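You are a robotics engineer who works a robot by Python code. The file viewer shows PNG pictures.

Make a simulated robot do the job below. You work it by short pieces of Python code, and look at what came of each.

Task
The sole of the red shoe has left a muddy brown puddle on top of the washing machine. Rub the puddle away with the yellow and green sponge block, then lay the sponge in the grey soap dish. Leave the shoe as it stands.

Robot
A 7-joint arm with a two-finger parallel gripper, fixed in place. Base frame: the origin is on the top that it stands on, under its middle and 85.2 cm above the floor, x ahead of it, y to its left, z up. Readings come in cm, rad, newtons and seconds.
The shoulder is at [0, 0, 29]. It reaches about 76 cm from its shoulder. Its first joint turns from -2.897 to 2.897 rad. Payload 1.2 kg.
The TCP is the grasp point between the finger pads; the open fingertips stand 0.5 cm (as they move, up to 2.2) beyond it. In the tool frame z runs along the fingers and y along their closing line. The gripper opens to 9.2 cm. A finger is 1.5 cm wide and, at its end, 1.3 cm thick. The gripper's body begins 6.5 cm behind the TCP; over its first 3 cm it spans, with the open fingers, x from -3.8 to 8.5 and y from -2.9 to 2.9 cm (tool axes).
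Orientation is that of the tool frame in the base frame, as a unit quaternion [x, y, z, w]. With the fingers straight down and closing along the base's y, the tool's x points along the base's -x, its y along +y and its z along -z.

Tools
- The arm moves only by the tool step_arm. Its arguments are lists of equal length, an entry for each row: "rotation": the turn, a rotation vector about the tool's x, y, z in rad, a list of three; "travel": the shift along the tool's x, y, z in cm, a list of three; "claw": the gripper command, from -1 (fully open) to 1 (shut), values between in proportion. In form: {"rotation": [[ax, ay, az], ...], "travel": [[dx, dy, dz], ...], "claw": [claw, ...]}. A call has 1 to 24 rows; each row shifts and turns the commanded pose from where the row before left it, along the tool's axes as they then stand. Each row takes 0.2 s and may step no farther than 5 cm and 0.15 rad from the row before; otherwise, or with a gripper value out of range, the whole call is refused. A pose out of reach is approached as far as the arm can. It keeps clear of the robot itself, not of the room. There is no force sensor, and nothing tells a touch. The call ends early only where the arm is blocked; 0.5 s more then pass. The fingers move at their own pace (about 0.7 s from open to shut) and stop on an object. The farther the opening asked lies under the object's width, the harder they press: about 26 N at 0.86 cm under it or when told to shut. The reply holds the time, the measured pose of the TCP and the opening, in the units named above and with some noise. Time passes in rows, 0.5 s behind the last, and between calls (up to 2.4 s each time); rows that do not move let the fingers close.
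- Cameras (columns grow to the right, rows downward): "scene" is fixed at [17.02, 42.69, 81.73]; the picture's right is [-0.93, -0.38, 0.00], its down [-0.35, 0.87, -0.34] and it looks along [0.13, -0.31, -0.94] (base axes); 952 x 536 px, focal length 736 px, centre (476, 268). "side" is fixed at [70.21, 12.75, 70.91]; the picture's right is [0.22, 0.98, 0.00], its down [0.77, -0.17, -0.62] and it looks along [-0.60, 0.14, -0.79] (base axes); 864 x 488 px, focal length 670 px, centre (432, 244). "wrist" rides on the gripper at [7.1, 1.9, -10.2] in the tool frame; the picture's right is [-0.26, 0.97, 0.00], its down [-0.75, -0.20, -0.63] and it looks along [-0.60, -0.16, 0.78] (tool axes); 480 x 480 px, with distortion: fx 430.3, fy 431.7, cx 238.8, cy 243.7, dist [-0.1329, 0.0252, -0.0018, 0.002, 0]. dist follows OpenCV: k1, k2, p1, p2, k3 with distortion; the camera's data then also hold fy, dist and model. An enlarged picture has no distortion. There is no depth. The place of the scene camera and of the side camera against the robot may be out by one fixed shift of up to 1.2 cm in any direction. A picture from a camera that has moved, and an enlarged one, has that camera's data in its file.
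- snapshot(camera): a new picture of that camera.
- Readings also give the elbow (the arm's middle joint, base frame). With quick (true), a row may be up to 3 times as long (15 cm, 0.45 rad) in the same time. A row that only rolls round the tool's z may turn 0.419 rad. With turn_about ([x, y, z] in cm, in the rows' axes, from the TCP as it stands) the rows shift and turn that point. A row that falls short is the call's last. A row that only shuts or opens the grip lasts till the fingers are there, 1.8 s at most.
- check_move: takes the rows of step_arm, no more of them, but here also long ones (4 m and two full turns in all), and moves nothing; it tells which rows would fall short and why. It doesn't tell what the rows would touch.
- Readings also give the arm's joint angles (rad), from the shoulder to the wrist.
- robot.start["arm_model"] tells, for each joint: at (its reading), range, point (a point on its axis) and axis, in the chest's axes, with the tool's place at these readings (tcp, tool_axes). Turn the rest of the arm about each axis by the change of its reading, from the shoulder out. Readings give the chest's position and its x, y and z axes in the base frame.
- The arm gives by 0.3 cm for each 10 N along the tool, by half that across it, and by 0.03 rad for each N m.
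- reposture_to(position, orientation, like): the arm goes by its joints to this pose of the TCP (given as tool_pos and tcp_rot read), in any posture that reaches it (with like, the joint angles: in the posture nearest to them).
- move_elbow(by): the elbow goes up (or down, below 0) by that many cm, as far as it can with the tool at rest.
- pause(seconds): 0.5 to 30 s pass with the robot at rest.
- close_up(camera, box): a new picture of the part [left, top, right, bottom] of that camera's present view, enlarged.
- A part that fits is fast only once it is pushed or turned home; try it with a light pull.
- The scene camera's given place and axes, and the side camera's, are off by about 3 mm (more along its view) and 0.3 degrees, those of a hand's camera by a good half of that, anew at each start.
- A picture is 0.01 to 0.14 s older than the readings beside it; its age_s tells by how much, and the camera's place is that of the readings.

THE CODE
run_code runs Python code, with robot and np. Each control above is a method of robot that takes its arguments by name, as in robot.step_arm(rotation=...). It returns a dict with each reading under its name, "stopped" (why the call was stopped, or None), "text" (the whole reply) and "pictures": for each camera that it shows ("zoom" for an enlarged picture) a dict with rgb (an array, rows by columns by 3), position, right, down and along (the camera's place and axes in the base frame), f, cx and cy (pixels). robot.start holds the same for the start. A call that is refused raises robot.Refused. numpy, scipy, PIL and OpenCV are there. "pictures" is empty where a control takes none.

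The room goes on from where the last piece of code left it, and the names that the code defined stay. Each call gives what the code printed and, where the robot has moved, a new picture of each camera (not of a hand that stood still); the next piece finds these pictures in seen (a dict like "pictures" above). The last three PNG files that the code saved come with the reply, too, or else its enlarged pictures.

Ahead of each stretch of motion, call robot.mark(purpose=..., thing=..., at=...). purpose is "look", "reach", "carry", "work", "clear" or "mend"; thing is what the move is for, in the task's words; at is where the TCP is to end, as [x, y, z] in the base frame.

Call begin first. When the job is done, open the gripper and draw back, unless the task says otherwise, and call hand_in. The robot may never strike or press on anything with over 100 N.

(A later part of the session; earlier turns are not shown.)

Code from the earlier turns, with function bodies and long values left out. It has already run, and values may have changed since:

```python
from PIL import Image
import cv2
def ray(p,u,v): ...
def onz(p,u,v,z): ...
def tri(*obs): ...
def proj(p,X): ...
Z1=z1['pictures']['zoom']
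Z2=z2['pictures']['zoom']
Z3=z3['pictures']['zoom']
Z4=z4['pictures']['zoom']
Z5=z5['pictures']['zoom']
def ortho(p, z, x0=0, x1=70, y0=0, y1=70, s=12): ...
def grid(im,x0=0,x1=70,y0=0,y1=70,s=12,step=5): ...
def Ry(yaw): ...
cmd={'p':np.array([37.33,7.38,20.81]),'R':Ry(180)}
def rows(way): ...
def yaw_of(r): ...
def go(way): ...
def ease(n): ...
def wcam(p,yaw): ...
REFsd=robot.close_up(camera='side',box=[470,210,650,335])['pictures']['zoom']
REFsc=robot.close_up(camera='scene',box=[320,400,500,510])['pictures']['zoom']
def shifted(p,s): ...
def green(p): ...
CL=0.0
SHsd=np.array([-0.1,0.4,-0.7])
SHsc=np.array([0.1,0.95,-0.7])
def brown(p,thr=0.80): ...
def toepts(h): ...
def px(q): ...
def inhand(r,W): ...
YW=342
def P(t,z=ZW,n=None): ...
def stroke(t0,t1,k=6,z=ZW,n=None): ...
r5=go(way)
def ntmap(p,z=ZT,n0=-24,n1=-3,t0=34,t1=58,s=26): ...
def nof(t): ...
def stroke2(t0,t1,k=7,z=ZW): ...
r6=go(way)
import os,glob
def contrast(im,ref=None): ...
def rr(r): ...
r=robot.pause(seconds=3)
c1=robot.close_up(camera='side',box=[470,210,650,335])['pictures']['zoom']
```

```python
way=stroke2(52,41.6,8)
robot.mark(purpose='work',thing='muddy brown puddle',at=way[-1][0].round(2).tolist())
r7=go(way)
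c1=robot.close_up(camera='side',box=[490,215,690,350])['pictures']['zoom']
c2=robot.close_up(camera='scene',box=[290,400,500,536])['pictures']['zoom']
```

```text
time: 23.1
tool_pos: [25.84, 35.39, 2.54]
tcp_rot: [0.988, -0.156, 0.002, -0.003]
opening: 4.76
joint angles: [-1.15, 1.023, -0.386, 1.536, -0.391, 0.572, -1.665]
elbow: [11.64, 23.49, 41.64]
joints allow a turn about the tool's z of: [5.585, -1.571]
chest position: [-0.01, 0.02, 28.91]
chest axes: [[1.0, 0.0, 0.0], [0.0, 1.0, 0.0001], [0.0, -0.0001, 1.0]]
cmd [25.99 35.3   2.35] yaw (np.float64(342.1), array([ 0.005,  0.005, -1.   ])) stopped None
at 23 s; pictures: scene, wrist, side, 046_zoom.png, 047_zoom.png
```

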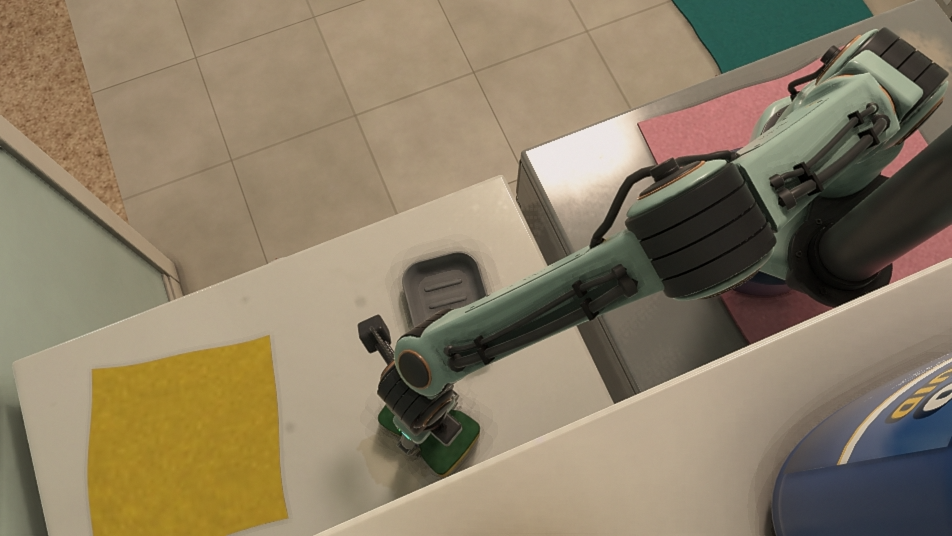

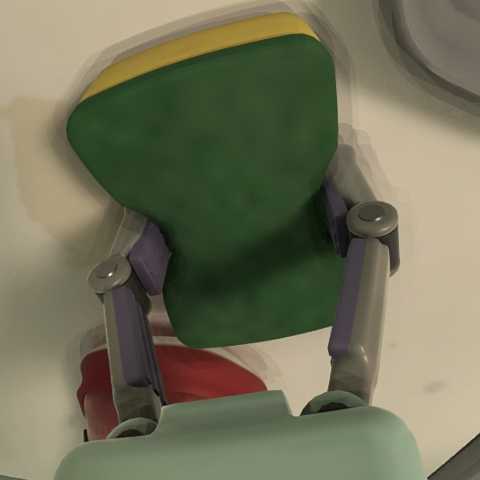

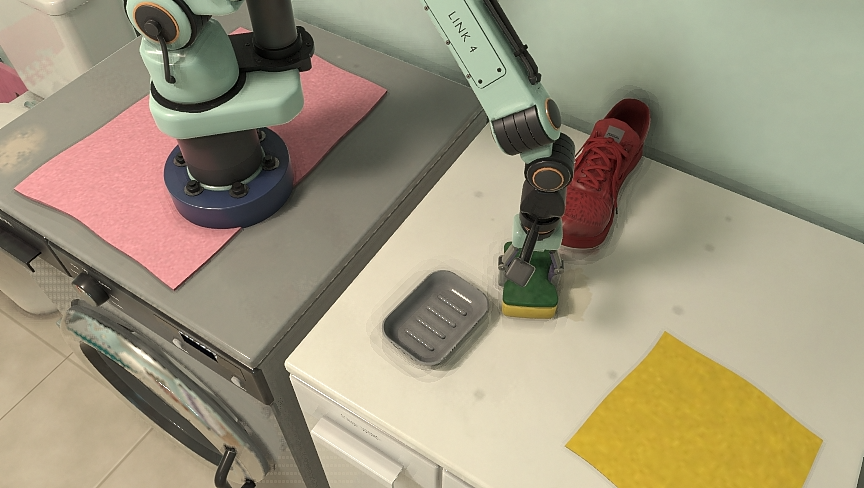

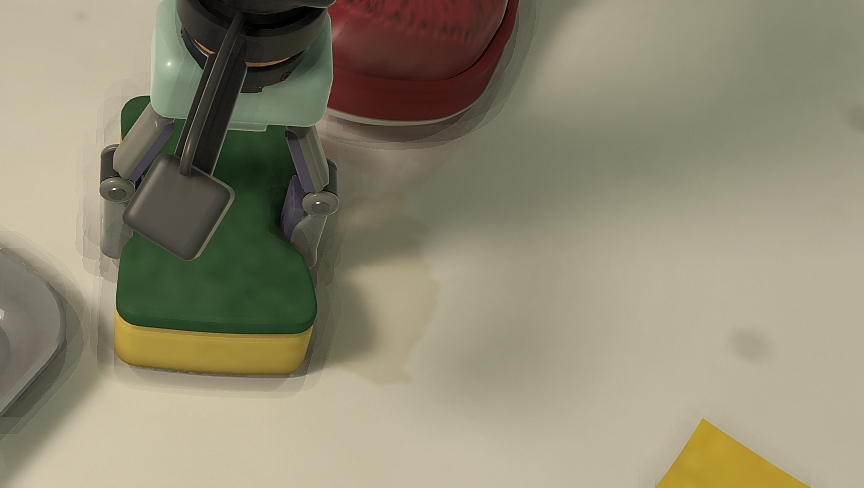

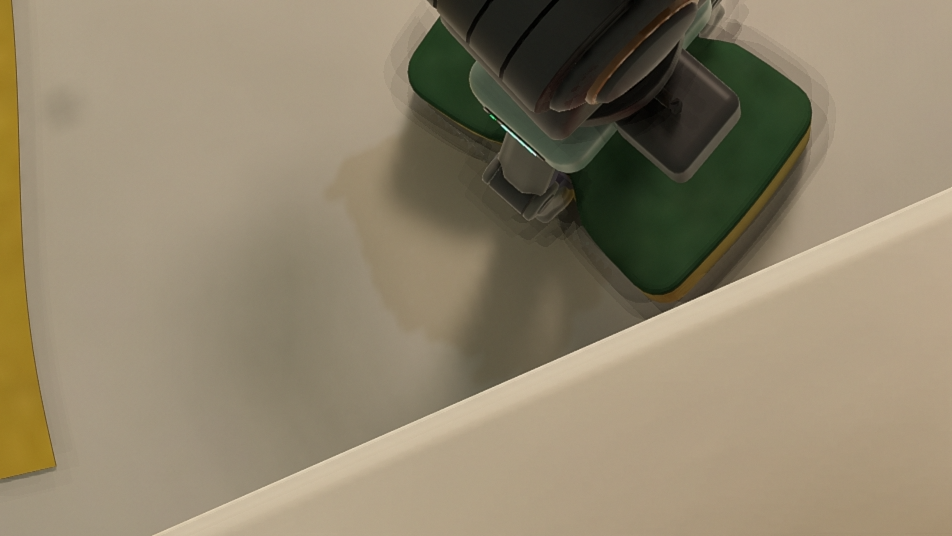

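```python
A=shifted(Z3,SHsd);B=shifted(Z4,SHsc)
rs=[((242,262),(549,190)),((311,309),(475,208)),((211,291),(539,155)),((282,340),(466,172)),((181,322),(528,119)),((252,372),(456,136)),((150,354),(519,85)),((222,404),(447,101))]
X=np.array([tri((A,*a),(B,*b))[0] for a,b in rs]);print(X,X.mean(0))
print('cloth',tri((shifted(Z1,SHsd),678,328),(shifted(Z2,SHsc),269,474)))
# puddle-based table height
for z in(-.5,-.3,-.1,.1,.3):
    a=np.array([onz(shifted(REFsd,SHsd),u,v,z)[:2] for u,v in brown(REFsd)],'f4');b=np.array([onz(shifted(REFsc,SHsc),u,v,z)[:2] for u,v in brown(REFsc)],'f4')
    ce=lambda c:(lambda m:np.array([m['m10'],m['m01']])/m['m00'])(cv2.moments(c))
    print(z,(ce(a)-ce(b)).round(2))
d1=robot.close_up(camera='side',box=[365,255,505,385])['pictures']['zoom']
```

```text
[[25.2  24.2   0.35]
 [28.5  26.66  0.56]
 [26.44 22.52  0.33]
 [29.76 24.99  0.54]
 [27.78 20.84  0.4 ]
 [31.08 23.31  0.58]
 [29.03 19.16  0.29]
 [32.35 21.66  0.62]] [28.7675  22.9175   0.45875]
cloth (array([46.66, 33.07, -0.1 ]), [0.02, 0.02])
-0.5 [-0.13  0.09]
-0.3 [0.02 0.01]
-0.1 [ 0.17 -0.08]
0.1 [ 0.31 -0.16]
0.3 [ 0.46 -0.25]
at 23 s; pictures: 049_zoom.png
```

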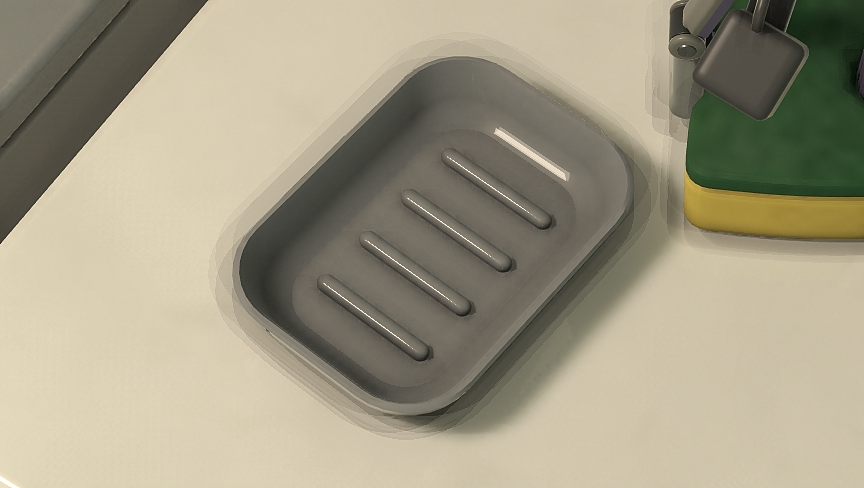

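```python
D=np.array([28.75,22.9,5.9]);p0=cmd['p'].copy();YD=308
hs=[0,0.0,0.03,0.12,0.27,0.45,0.63,0.79,0.91,0.98,1]
zs=[3.1,4.5,5.8,6.6,7.0,7.1,7.0,6.8,6.5,6.2,5.9]
way=[([p0[0]+(D[0]-p0[0])*h,p0[1]+(D[1]-p0[1])*h,z],YW+(YD-YW)*h,CL) for h,z in zip(hs,zs)]
robot.mark(purpose='carry',thing='yellow and green sponge block',at=[28.75,22.9,3.65])
r8=go(way)
c1=robot.close_up(camera='side',box=[470,210,650,335])['pictures']['zoom']
c2=robot.close_up(camera='scene',box=[320,400,500,510])['pictures']['zoom']
d1=robot.close_up(camera='side',box=[365,255,505,385])['pictures']['zoom']
print(contrast(c1['rgb']))
```

```text
time: 26.0
tool_pos: [28.69, 22.78, 5.86]
tcp_rot: [0.898, -0.439, -0.001, 0.0]
opening: 4.68
joint angles: [-0.976, 0.796, -0.449, 1.925, -0.351, 0.447, -1.426]
elbow: [13.59, 18.06, 47.3]
joints allow a turn about the tool's z of: [4.712, -1.745]
chest position: [-0.01, 0.02, 28.91]
chest axes: [[1.0, 0.0, 0.0], [0.0, 1.0, 0.0], [0.0, 0.0, 1.0]]
cmd [28.75 22.9   5.9 ] yaw (np.float64(307.9), array([-0.002,  0.001, -1.   ])) stopped None
[[1.091, 1.07, 1.037], [0.917, 0.909, 0.858], [0.808, 0.809, 0.757], [0.773, 0.769, 0.724], [0.79, 0.792, 0.743], [0.905, 0.891, 0.841]]
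at 26 s; pictures: scene, wrist, side, 051_zoom.png, 052_zoom.png, 053_zoom.png
```

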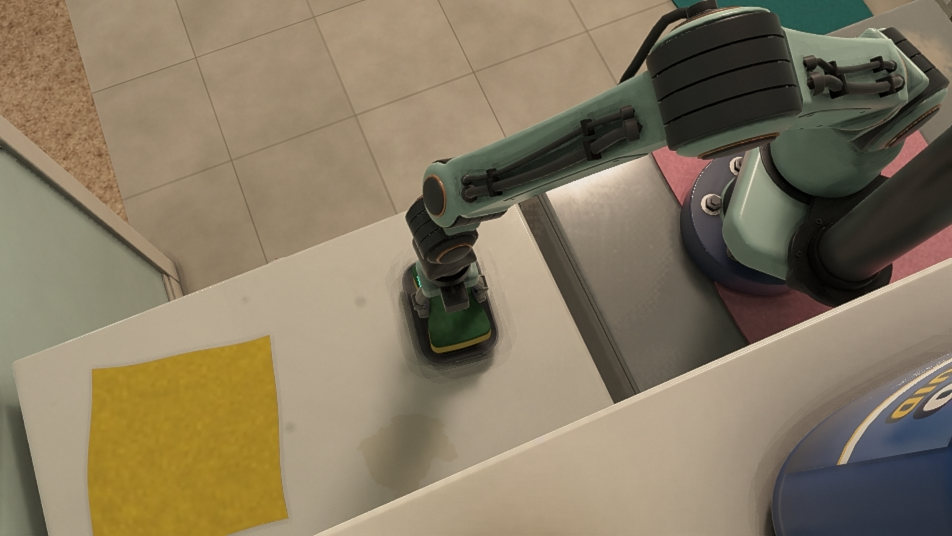

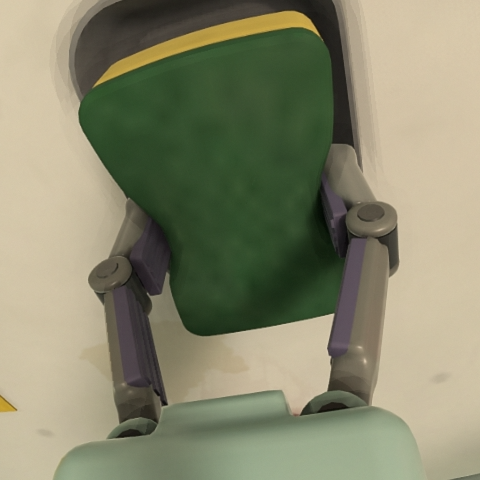

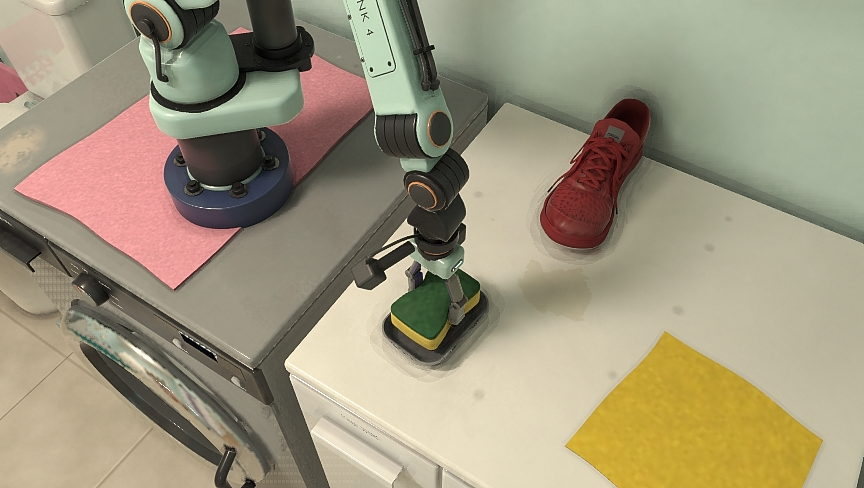

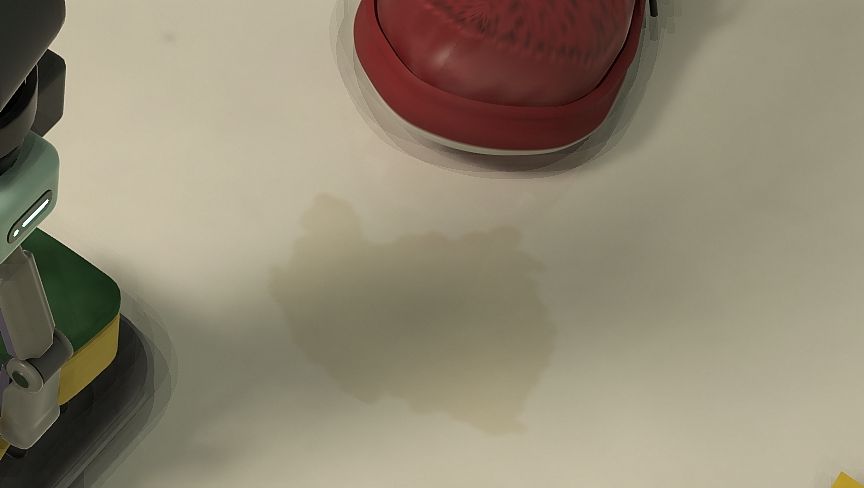

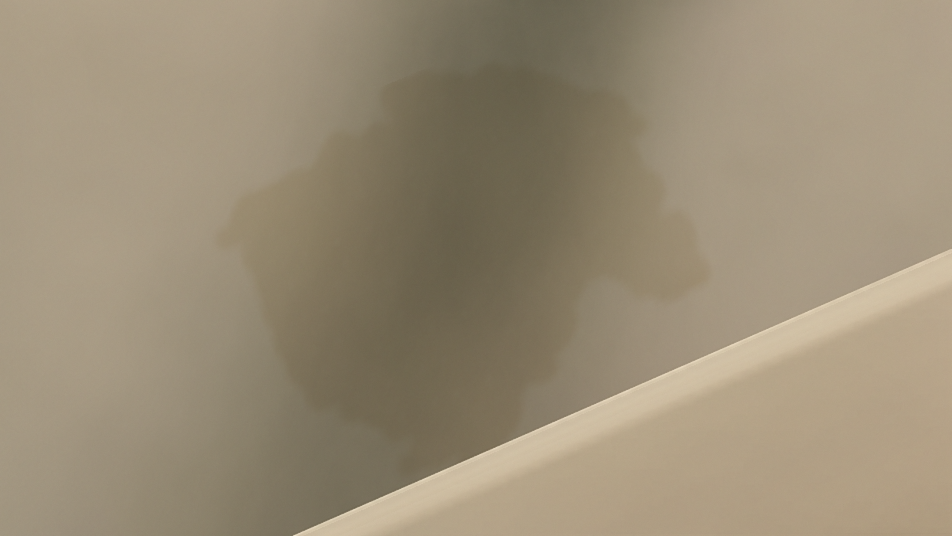

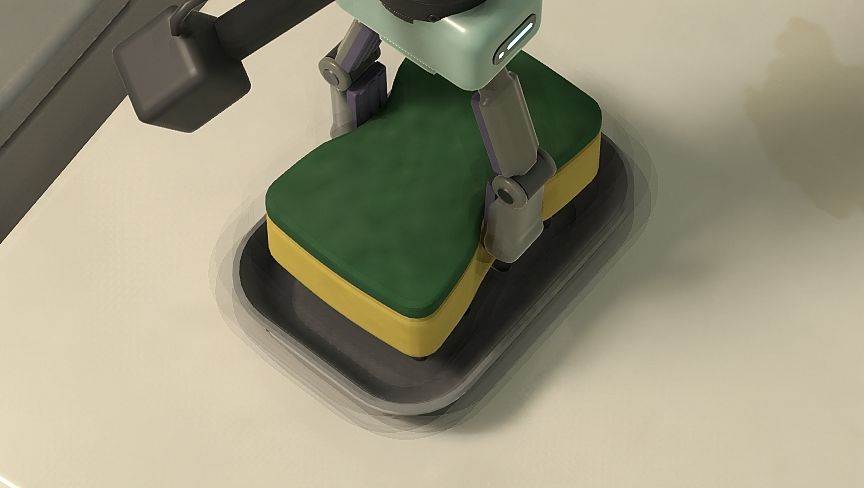

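```python
W8=seen['wrist'];print(inhand(r8,W8))
ex=Ry(308)[:2,0];ey=Ry(308)[:2,1]
for nm,p,z in(('wrist',W8,5.95),):
    c=green(p);X=np.array([onz(p,u,v,z)[:2] for u,v in c])-D[:2];print(nm,(X@ex).min().round(2),(X@ex).max().round(2),(X@ey).min().round(2),(X@ey).max().round(2))
for u,v in[(72,70),(71,45),(85,20),(112,2),(345,8),(353,40),(358,100),(361,160)]:
    q=onz(W8,u,v,1.95)[:2]-D[:2];print((u,v),(q@ex).round(2),(q@ey).round(2))
im=d1['rgb'].copy();A=shifted(d1,SHsd);p=np.array(r8['tool_pos']);R=Ry(307.9)
for X in([0,-3.65,1.85],[.75,-3.65,1.85],[-.75,-3.65,1.85],[.75,-2.35,1.85],[4.55,-3,0],[4.55,3,0],[4.55,-3,3],[-4.55,-3,0],[-4.55,-3,3]):
    u,v=proj(A,p+R@np.array(X));cv2.circle(im,(int(u),int(v)),3,(255,0,0),-1)
Image.fromarray(im).save('o.png')
```

```text
[[ 0.   -5.04  4.75 -3.16  3.29]
 [ 0.2  -4.81  4.79 -3.06  3.26]
 [ 0.4  -4.58  4.83 -2.96  3.24]
 [ 0.6  -4.35  4.87 -2.86  3.21]]
wrist -4.88 4.82 -2.98 3.41
(72, 70) 4.52 -4.35
(71, 45) 5.26 -4.01
(85, 20) 5.82 -3.23
(112, 2) 6.05 -2.2
(345, 8) 3.98 4.61
(353, 40) 2.97 4.72
(358, 100) 0.95 4.65
(361, 160) -1.39 4.51
at 26 s; pictures: o.png
```

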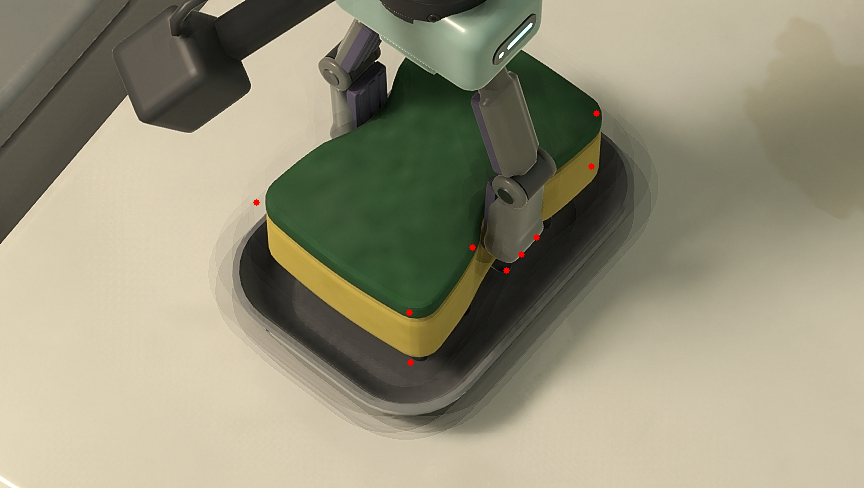

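```python
Dp=np.array([28.8,22.98,3.62])
robot.mark(purpose='carry',thing='yellow and green sponge block',at=Dp.tolist())
r9=go([([28.78,22.95,5.2],YD,CL),([28.8,22.98,4.3],YD,CL),([28.8,22.98,3.8],YD,CL),(Dp,YD,CL)])
E=np.array([29.5,20.0,16.0])
robot.mark(purpose='clear',thing='yellow and green sponge block',at=E.tolist())
way=[(Dp,YD,-0.7)]
for h,z,c in((0,4.3,-.7),(0,5.9,-.85),(.08,8.2,-1),(.3,10.8,-1),(.6,13.2,-1),(.87,15.1,-1),(1,16,-1)):
    way.append(([Dp[0]+(E[0]-Dp[0])*h,Dp[1]+(E[1]-Dp[1])*h,z],YD,c))
r10=go(way)
c1=robot.close_up(camera='side',box=[470,210,650,335])['pictures']['zoom']
d1=robot.close_up(camera='side',box=[365,255,505,385])['pictures']['zoom']
d2=robot.close_up(camera='scene',box=[340,240,540,500])['pictures']['zoom']
```

```text
time: 27.1
tool_pos: [28.61, 22.9, 3.7]
tcp_rot: [0.898, -0.44, -0.001, 0.0]
opening: 4.77
joint angles: [-0.962, 0.859, -0.429, 1.909, -0.351, 0.4, -1.421]
elbow: [14.71, 18.69, 46.16]
joints allow a turn about the tool's z of: [4.712, -1.745]
chest position: [-0.01, 0.02, 28.91]
chest axes: [[1.0, 0.0, 0.0], [0.0, 1.0, 0.0], [0.0, 0.0, 1.0]]
cmd [28.8  22.98  3.62] yaw (np.float64(307.8), array([-0.002,  0.001, -1.   ])) stopped None
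time: 29.7
tool_pos: [29.4, 19.96, 16.0]
tcp_rot: [0.898, -0.44, 0.0, -0.001]
opening: 9.19
joint angles: [-1.004, 0.511, -0.576, 1.958, -0.361, 0.709, -1.503]
elbow: [10.03, 13.26, 53.16]
joints allow a turn about the tool's z of: [4.712, -1.571]
chest position: [-0.01, 0.02, 28.91]
chest axes: [[1.0, 0.0, 0.0], [0.0, 1.0, 0.0], [0.0, 0.0, 1.0]]
cmd [29.5 20.  16. ] yaw (np.float64(307.8), array([ 0.001,  0.002, -1.   ])) stopped None
at 30 s; pictures: scene, wrist, side, 057_zoom.png, 058_zoom.png, 059_zoom.png
```

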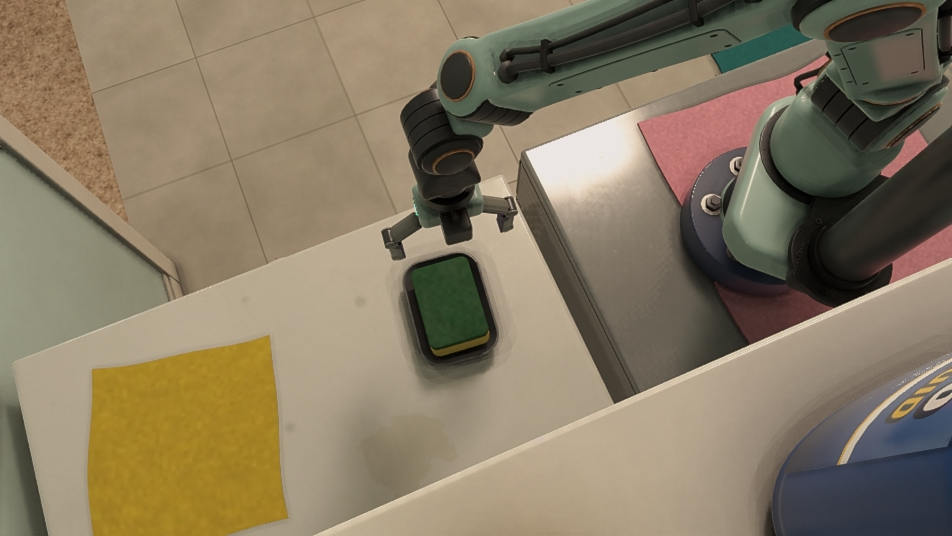

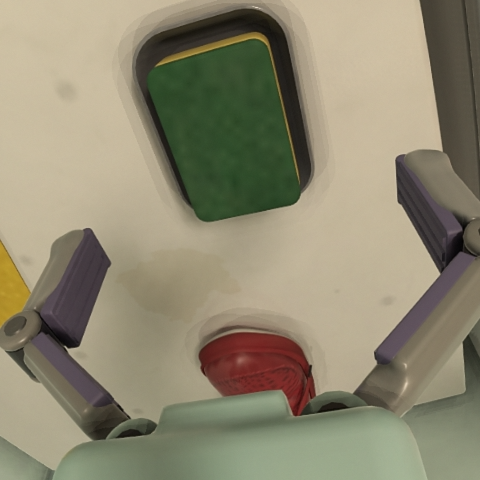

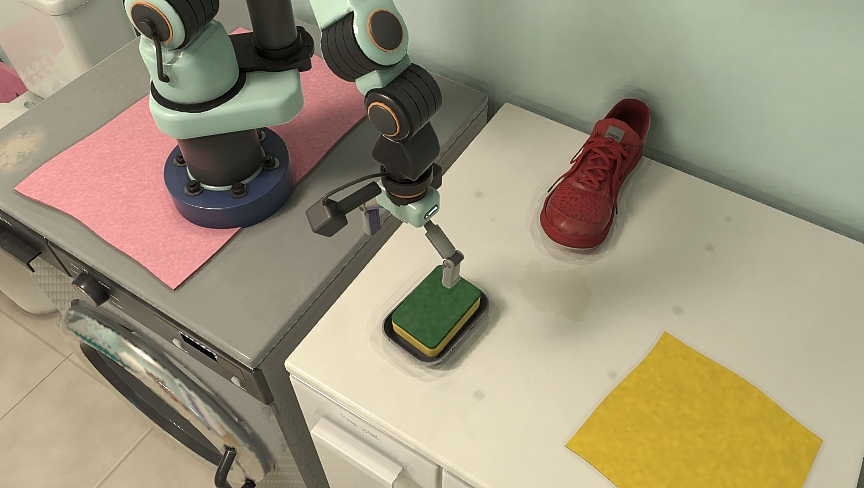

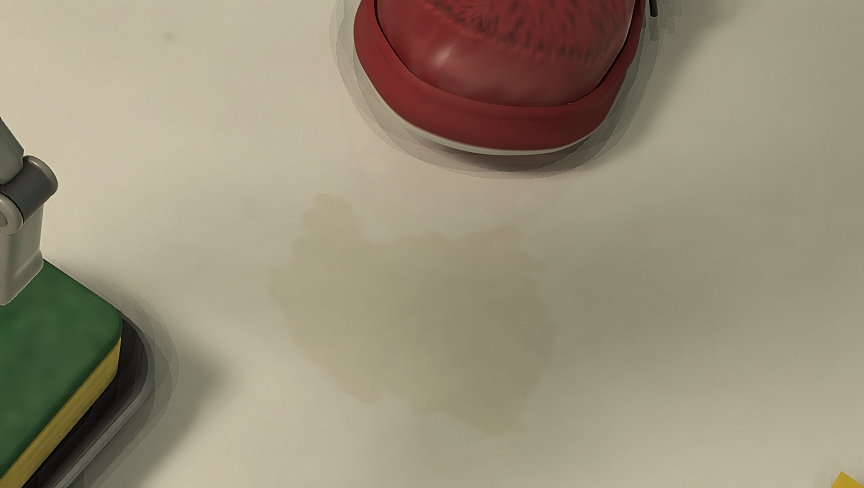

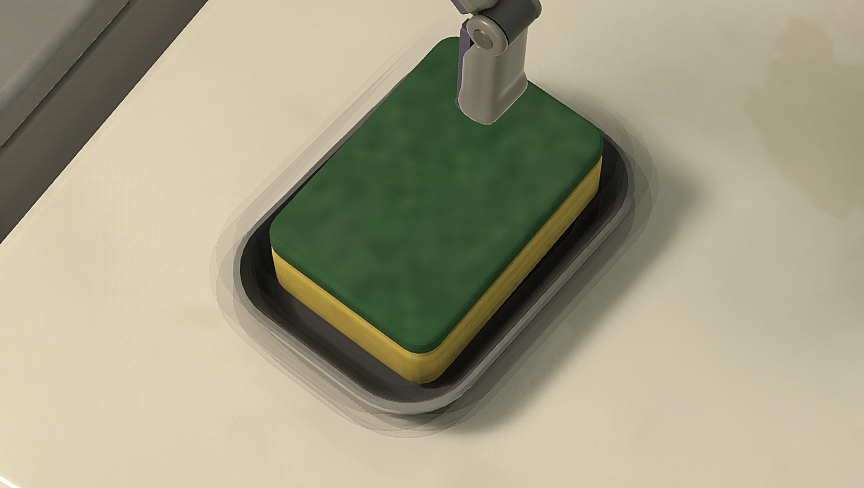

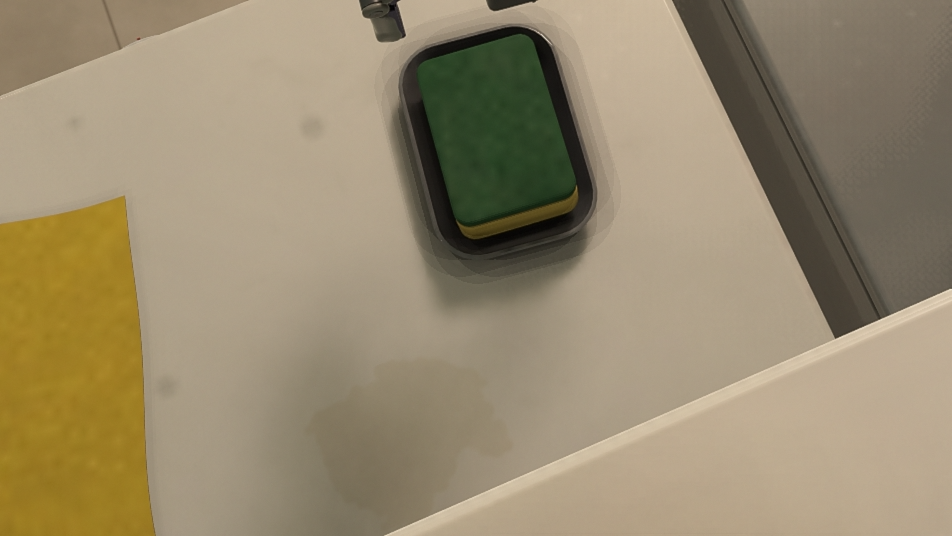

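```python
r=robot.pause(seconds=30)
c1=robot.close_up(camera='side',box=[470,210,650,335])['pictures']['zoom']
d2=robot.close_up(camera='scene',box=[340,240,540,500])['pictures']['zoom']
s2=robot.close_up(camera='side',box=[500,80,700,290])['pictures']['zoom']
def red(p):
    im=p['rgb'].astype(int);m=(im[...,0]>1.8*im[...,1])&(im[...,0]>50);m[430:]=False;ys,xs=np.nonzero(m);return round(xs.mean(),1),round(ys.mean(),1),np.percentile(xs,[.5,99.5]),np.percentile(ys,[.5,99.5])
print('shoe',red(Z5),red(s2))
```

```text
shoe (np.float64(415.6), np.float64(242.3), array([299., 542.]), array([ 49., 386.])) (np.float64(415.0), np.float64(243.0), array([299., 542.]), array([ 49., 386.]))
at 60 s; pictures: scene, wrist, side, 062_zoom.png, 063_zoom.png, 064_zoom.png
```

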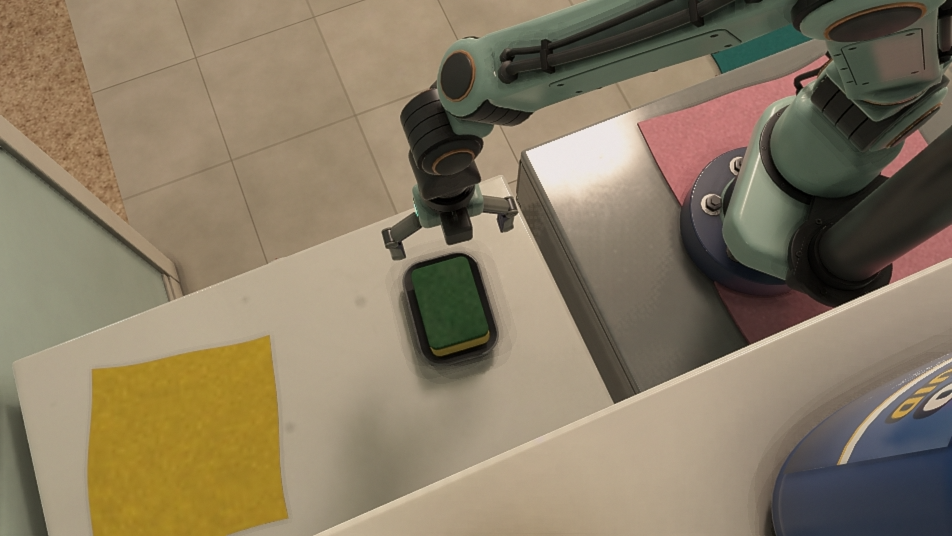

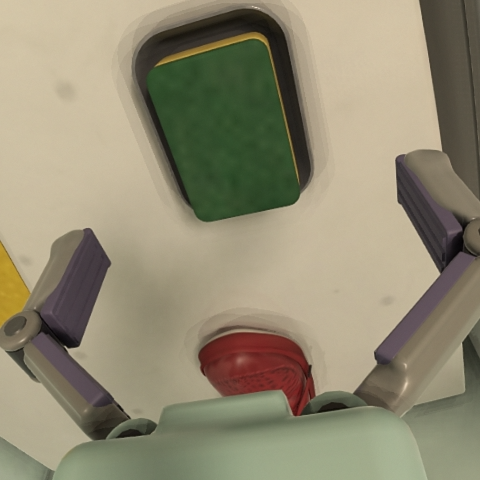

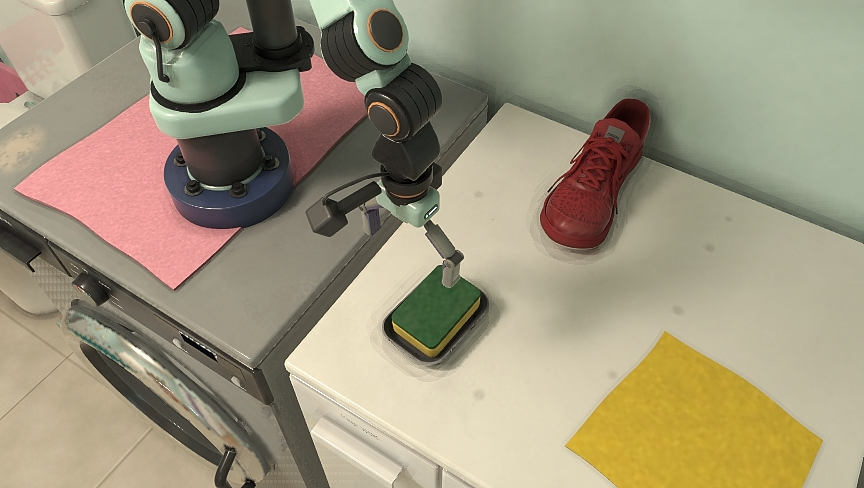

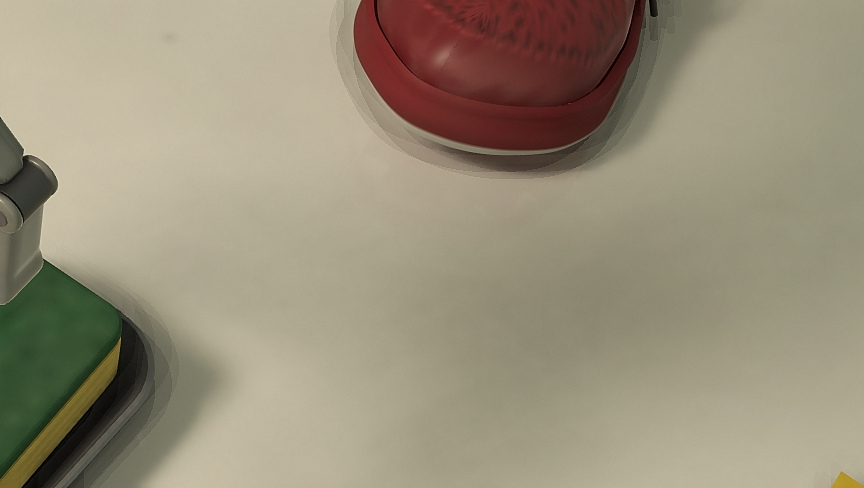

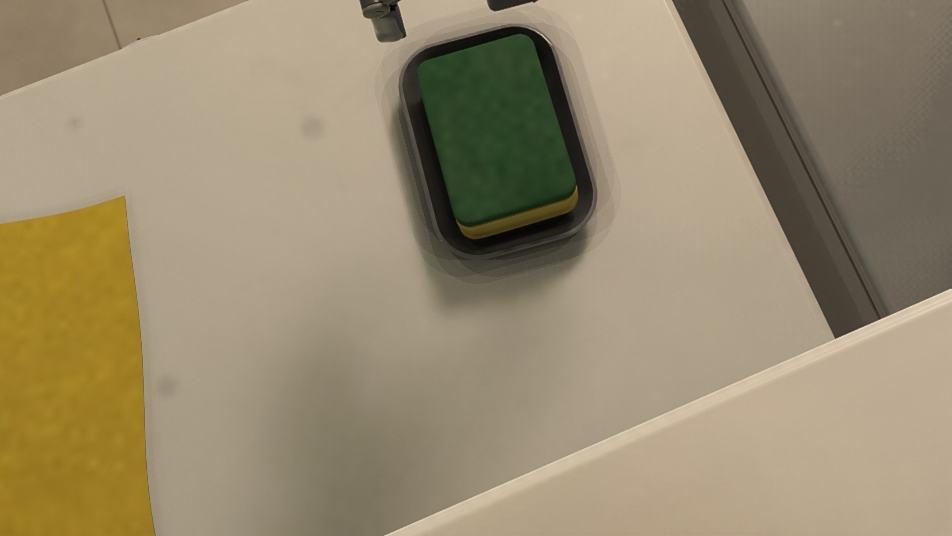

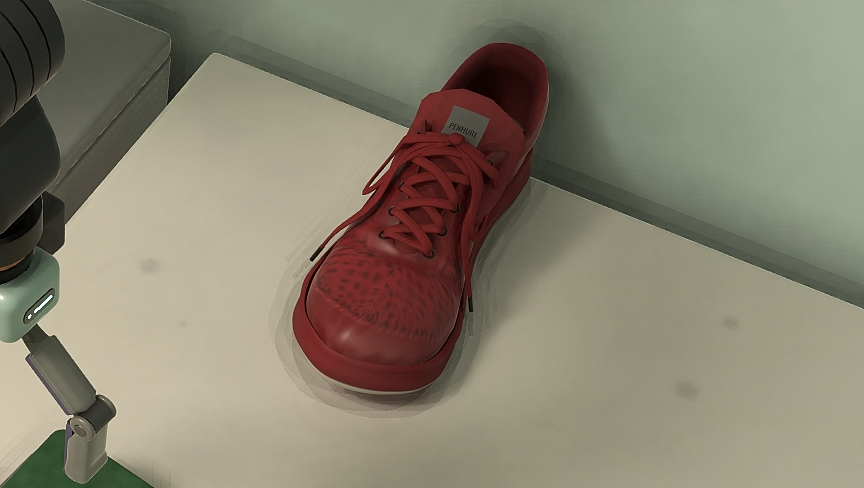

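Request:
hand_in()

```text
Handed in.
```

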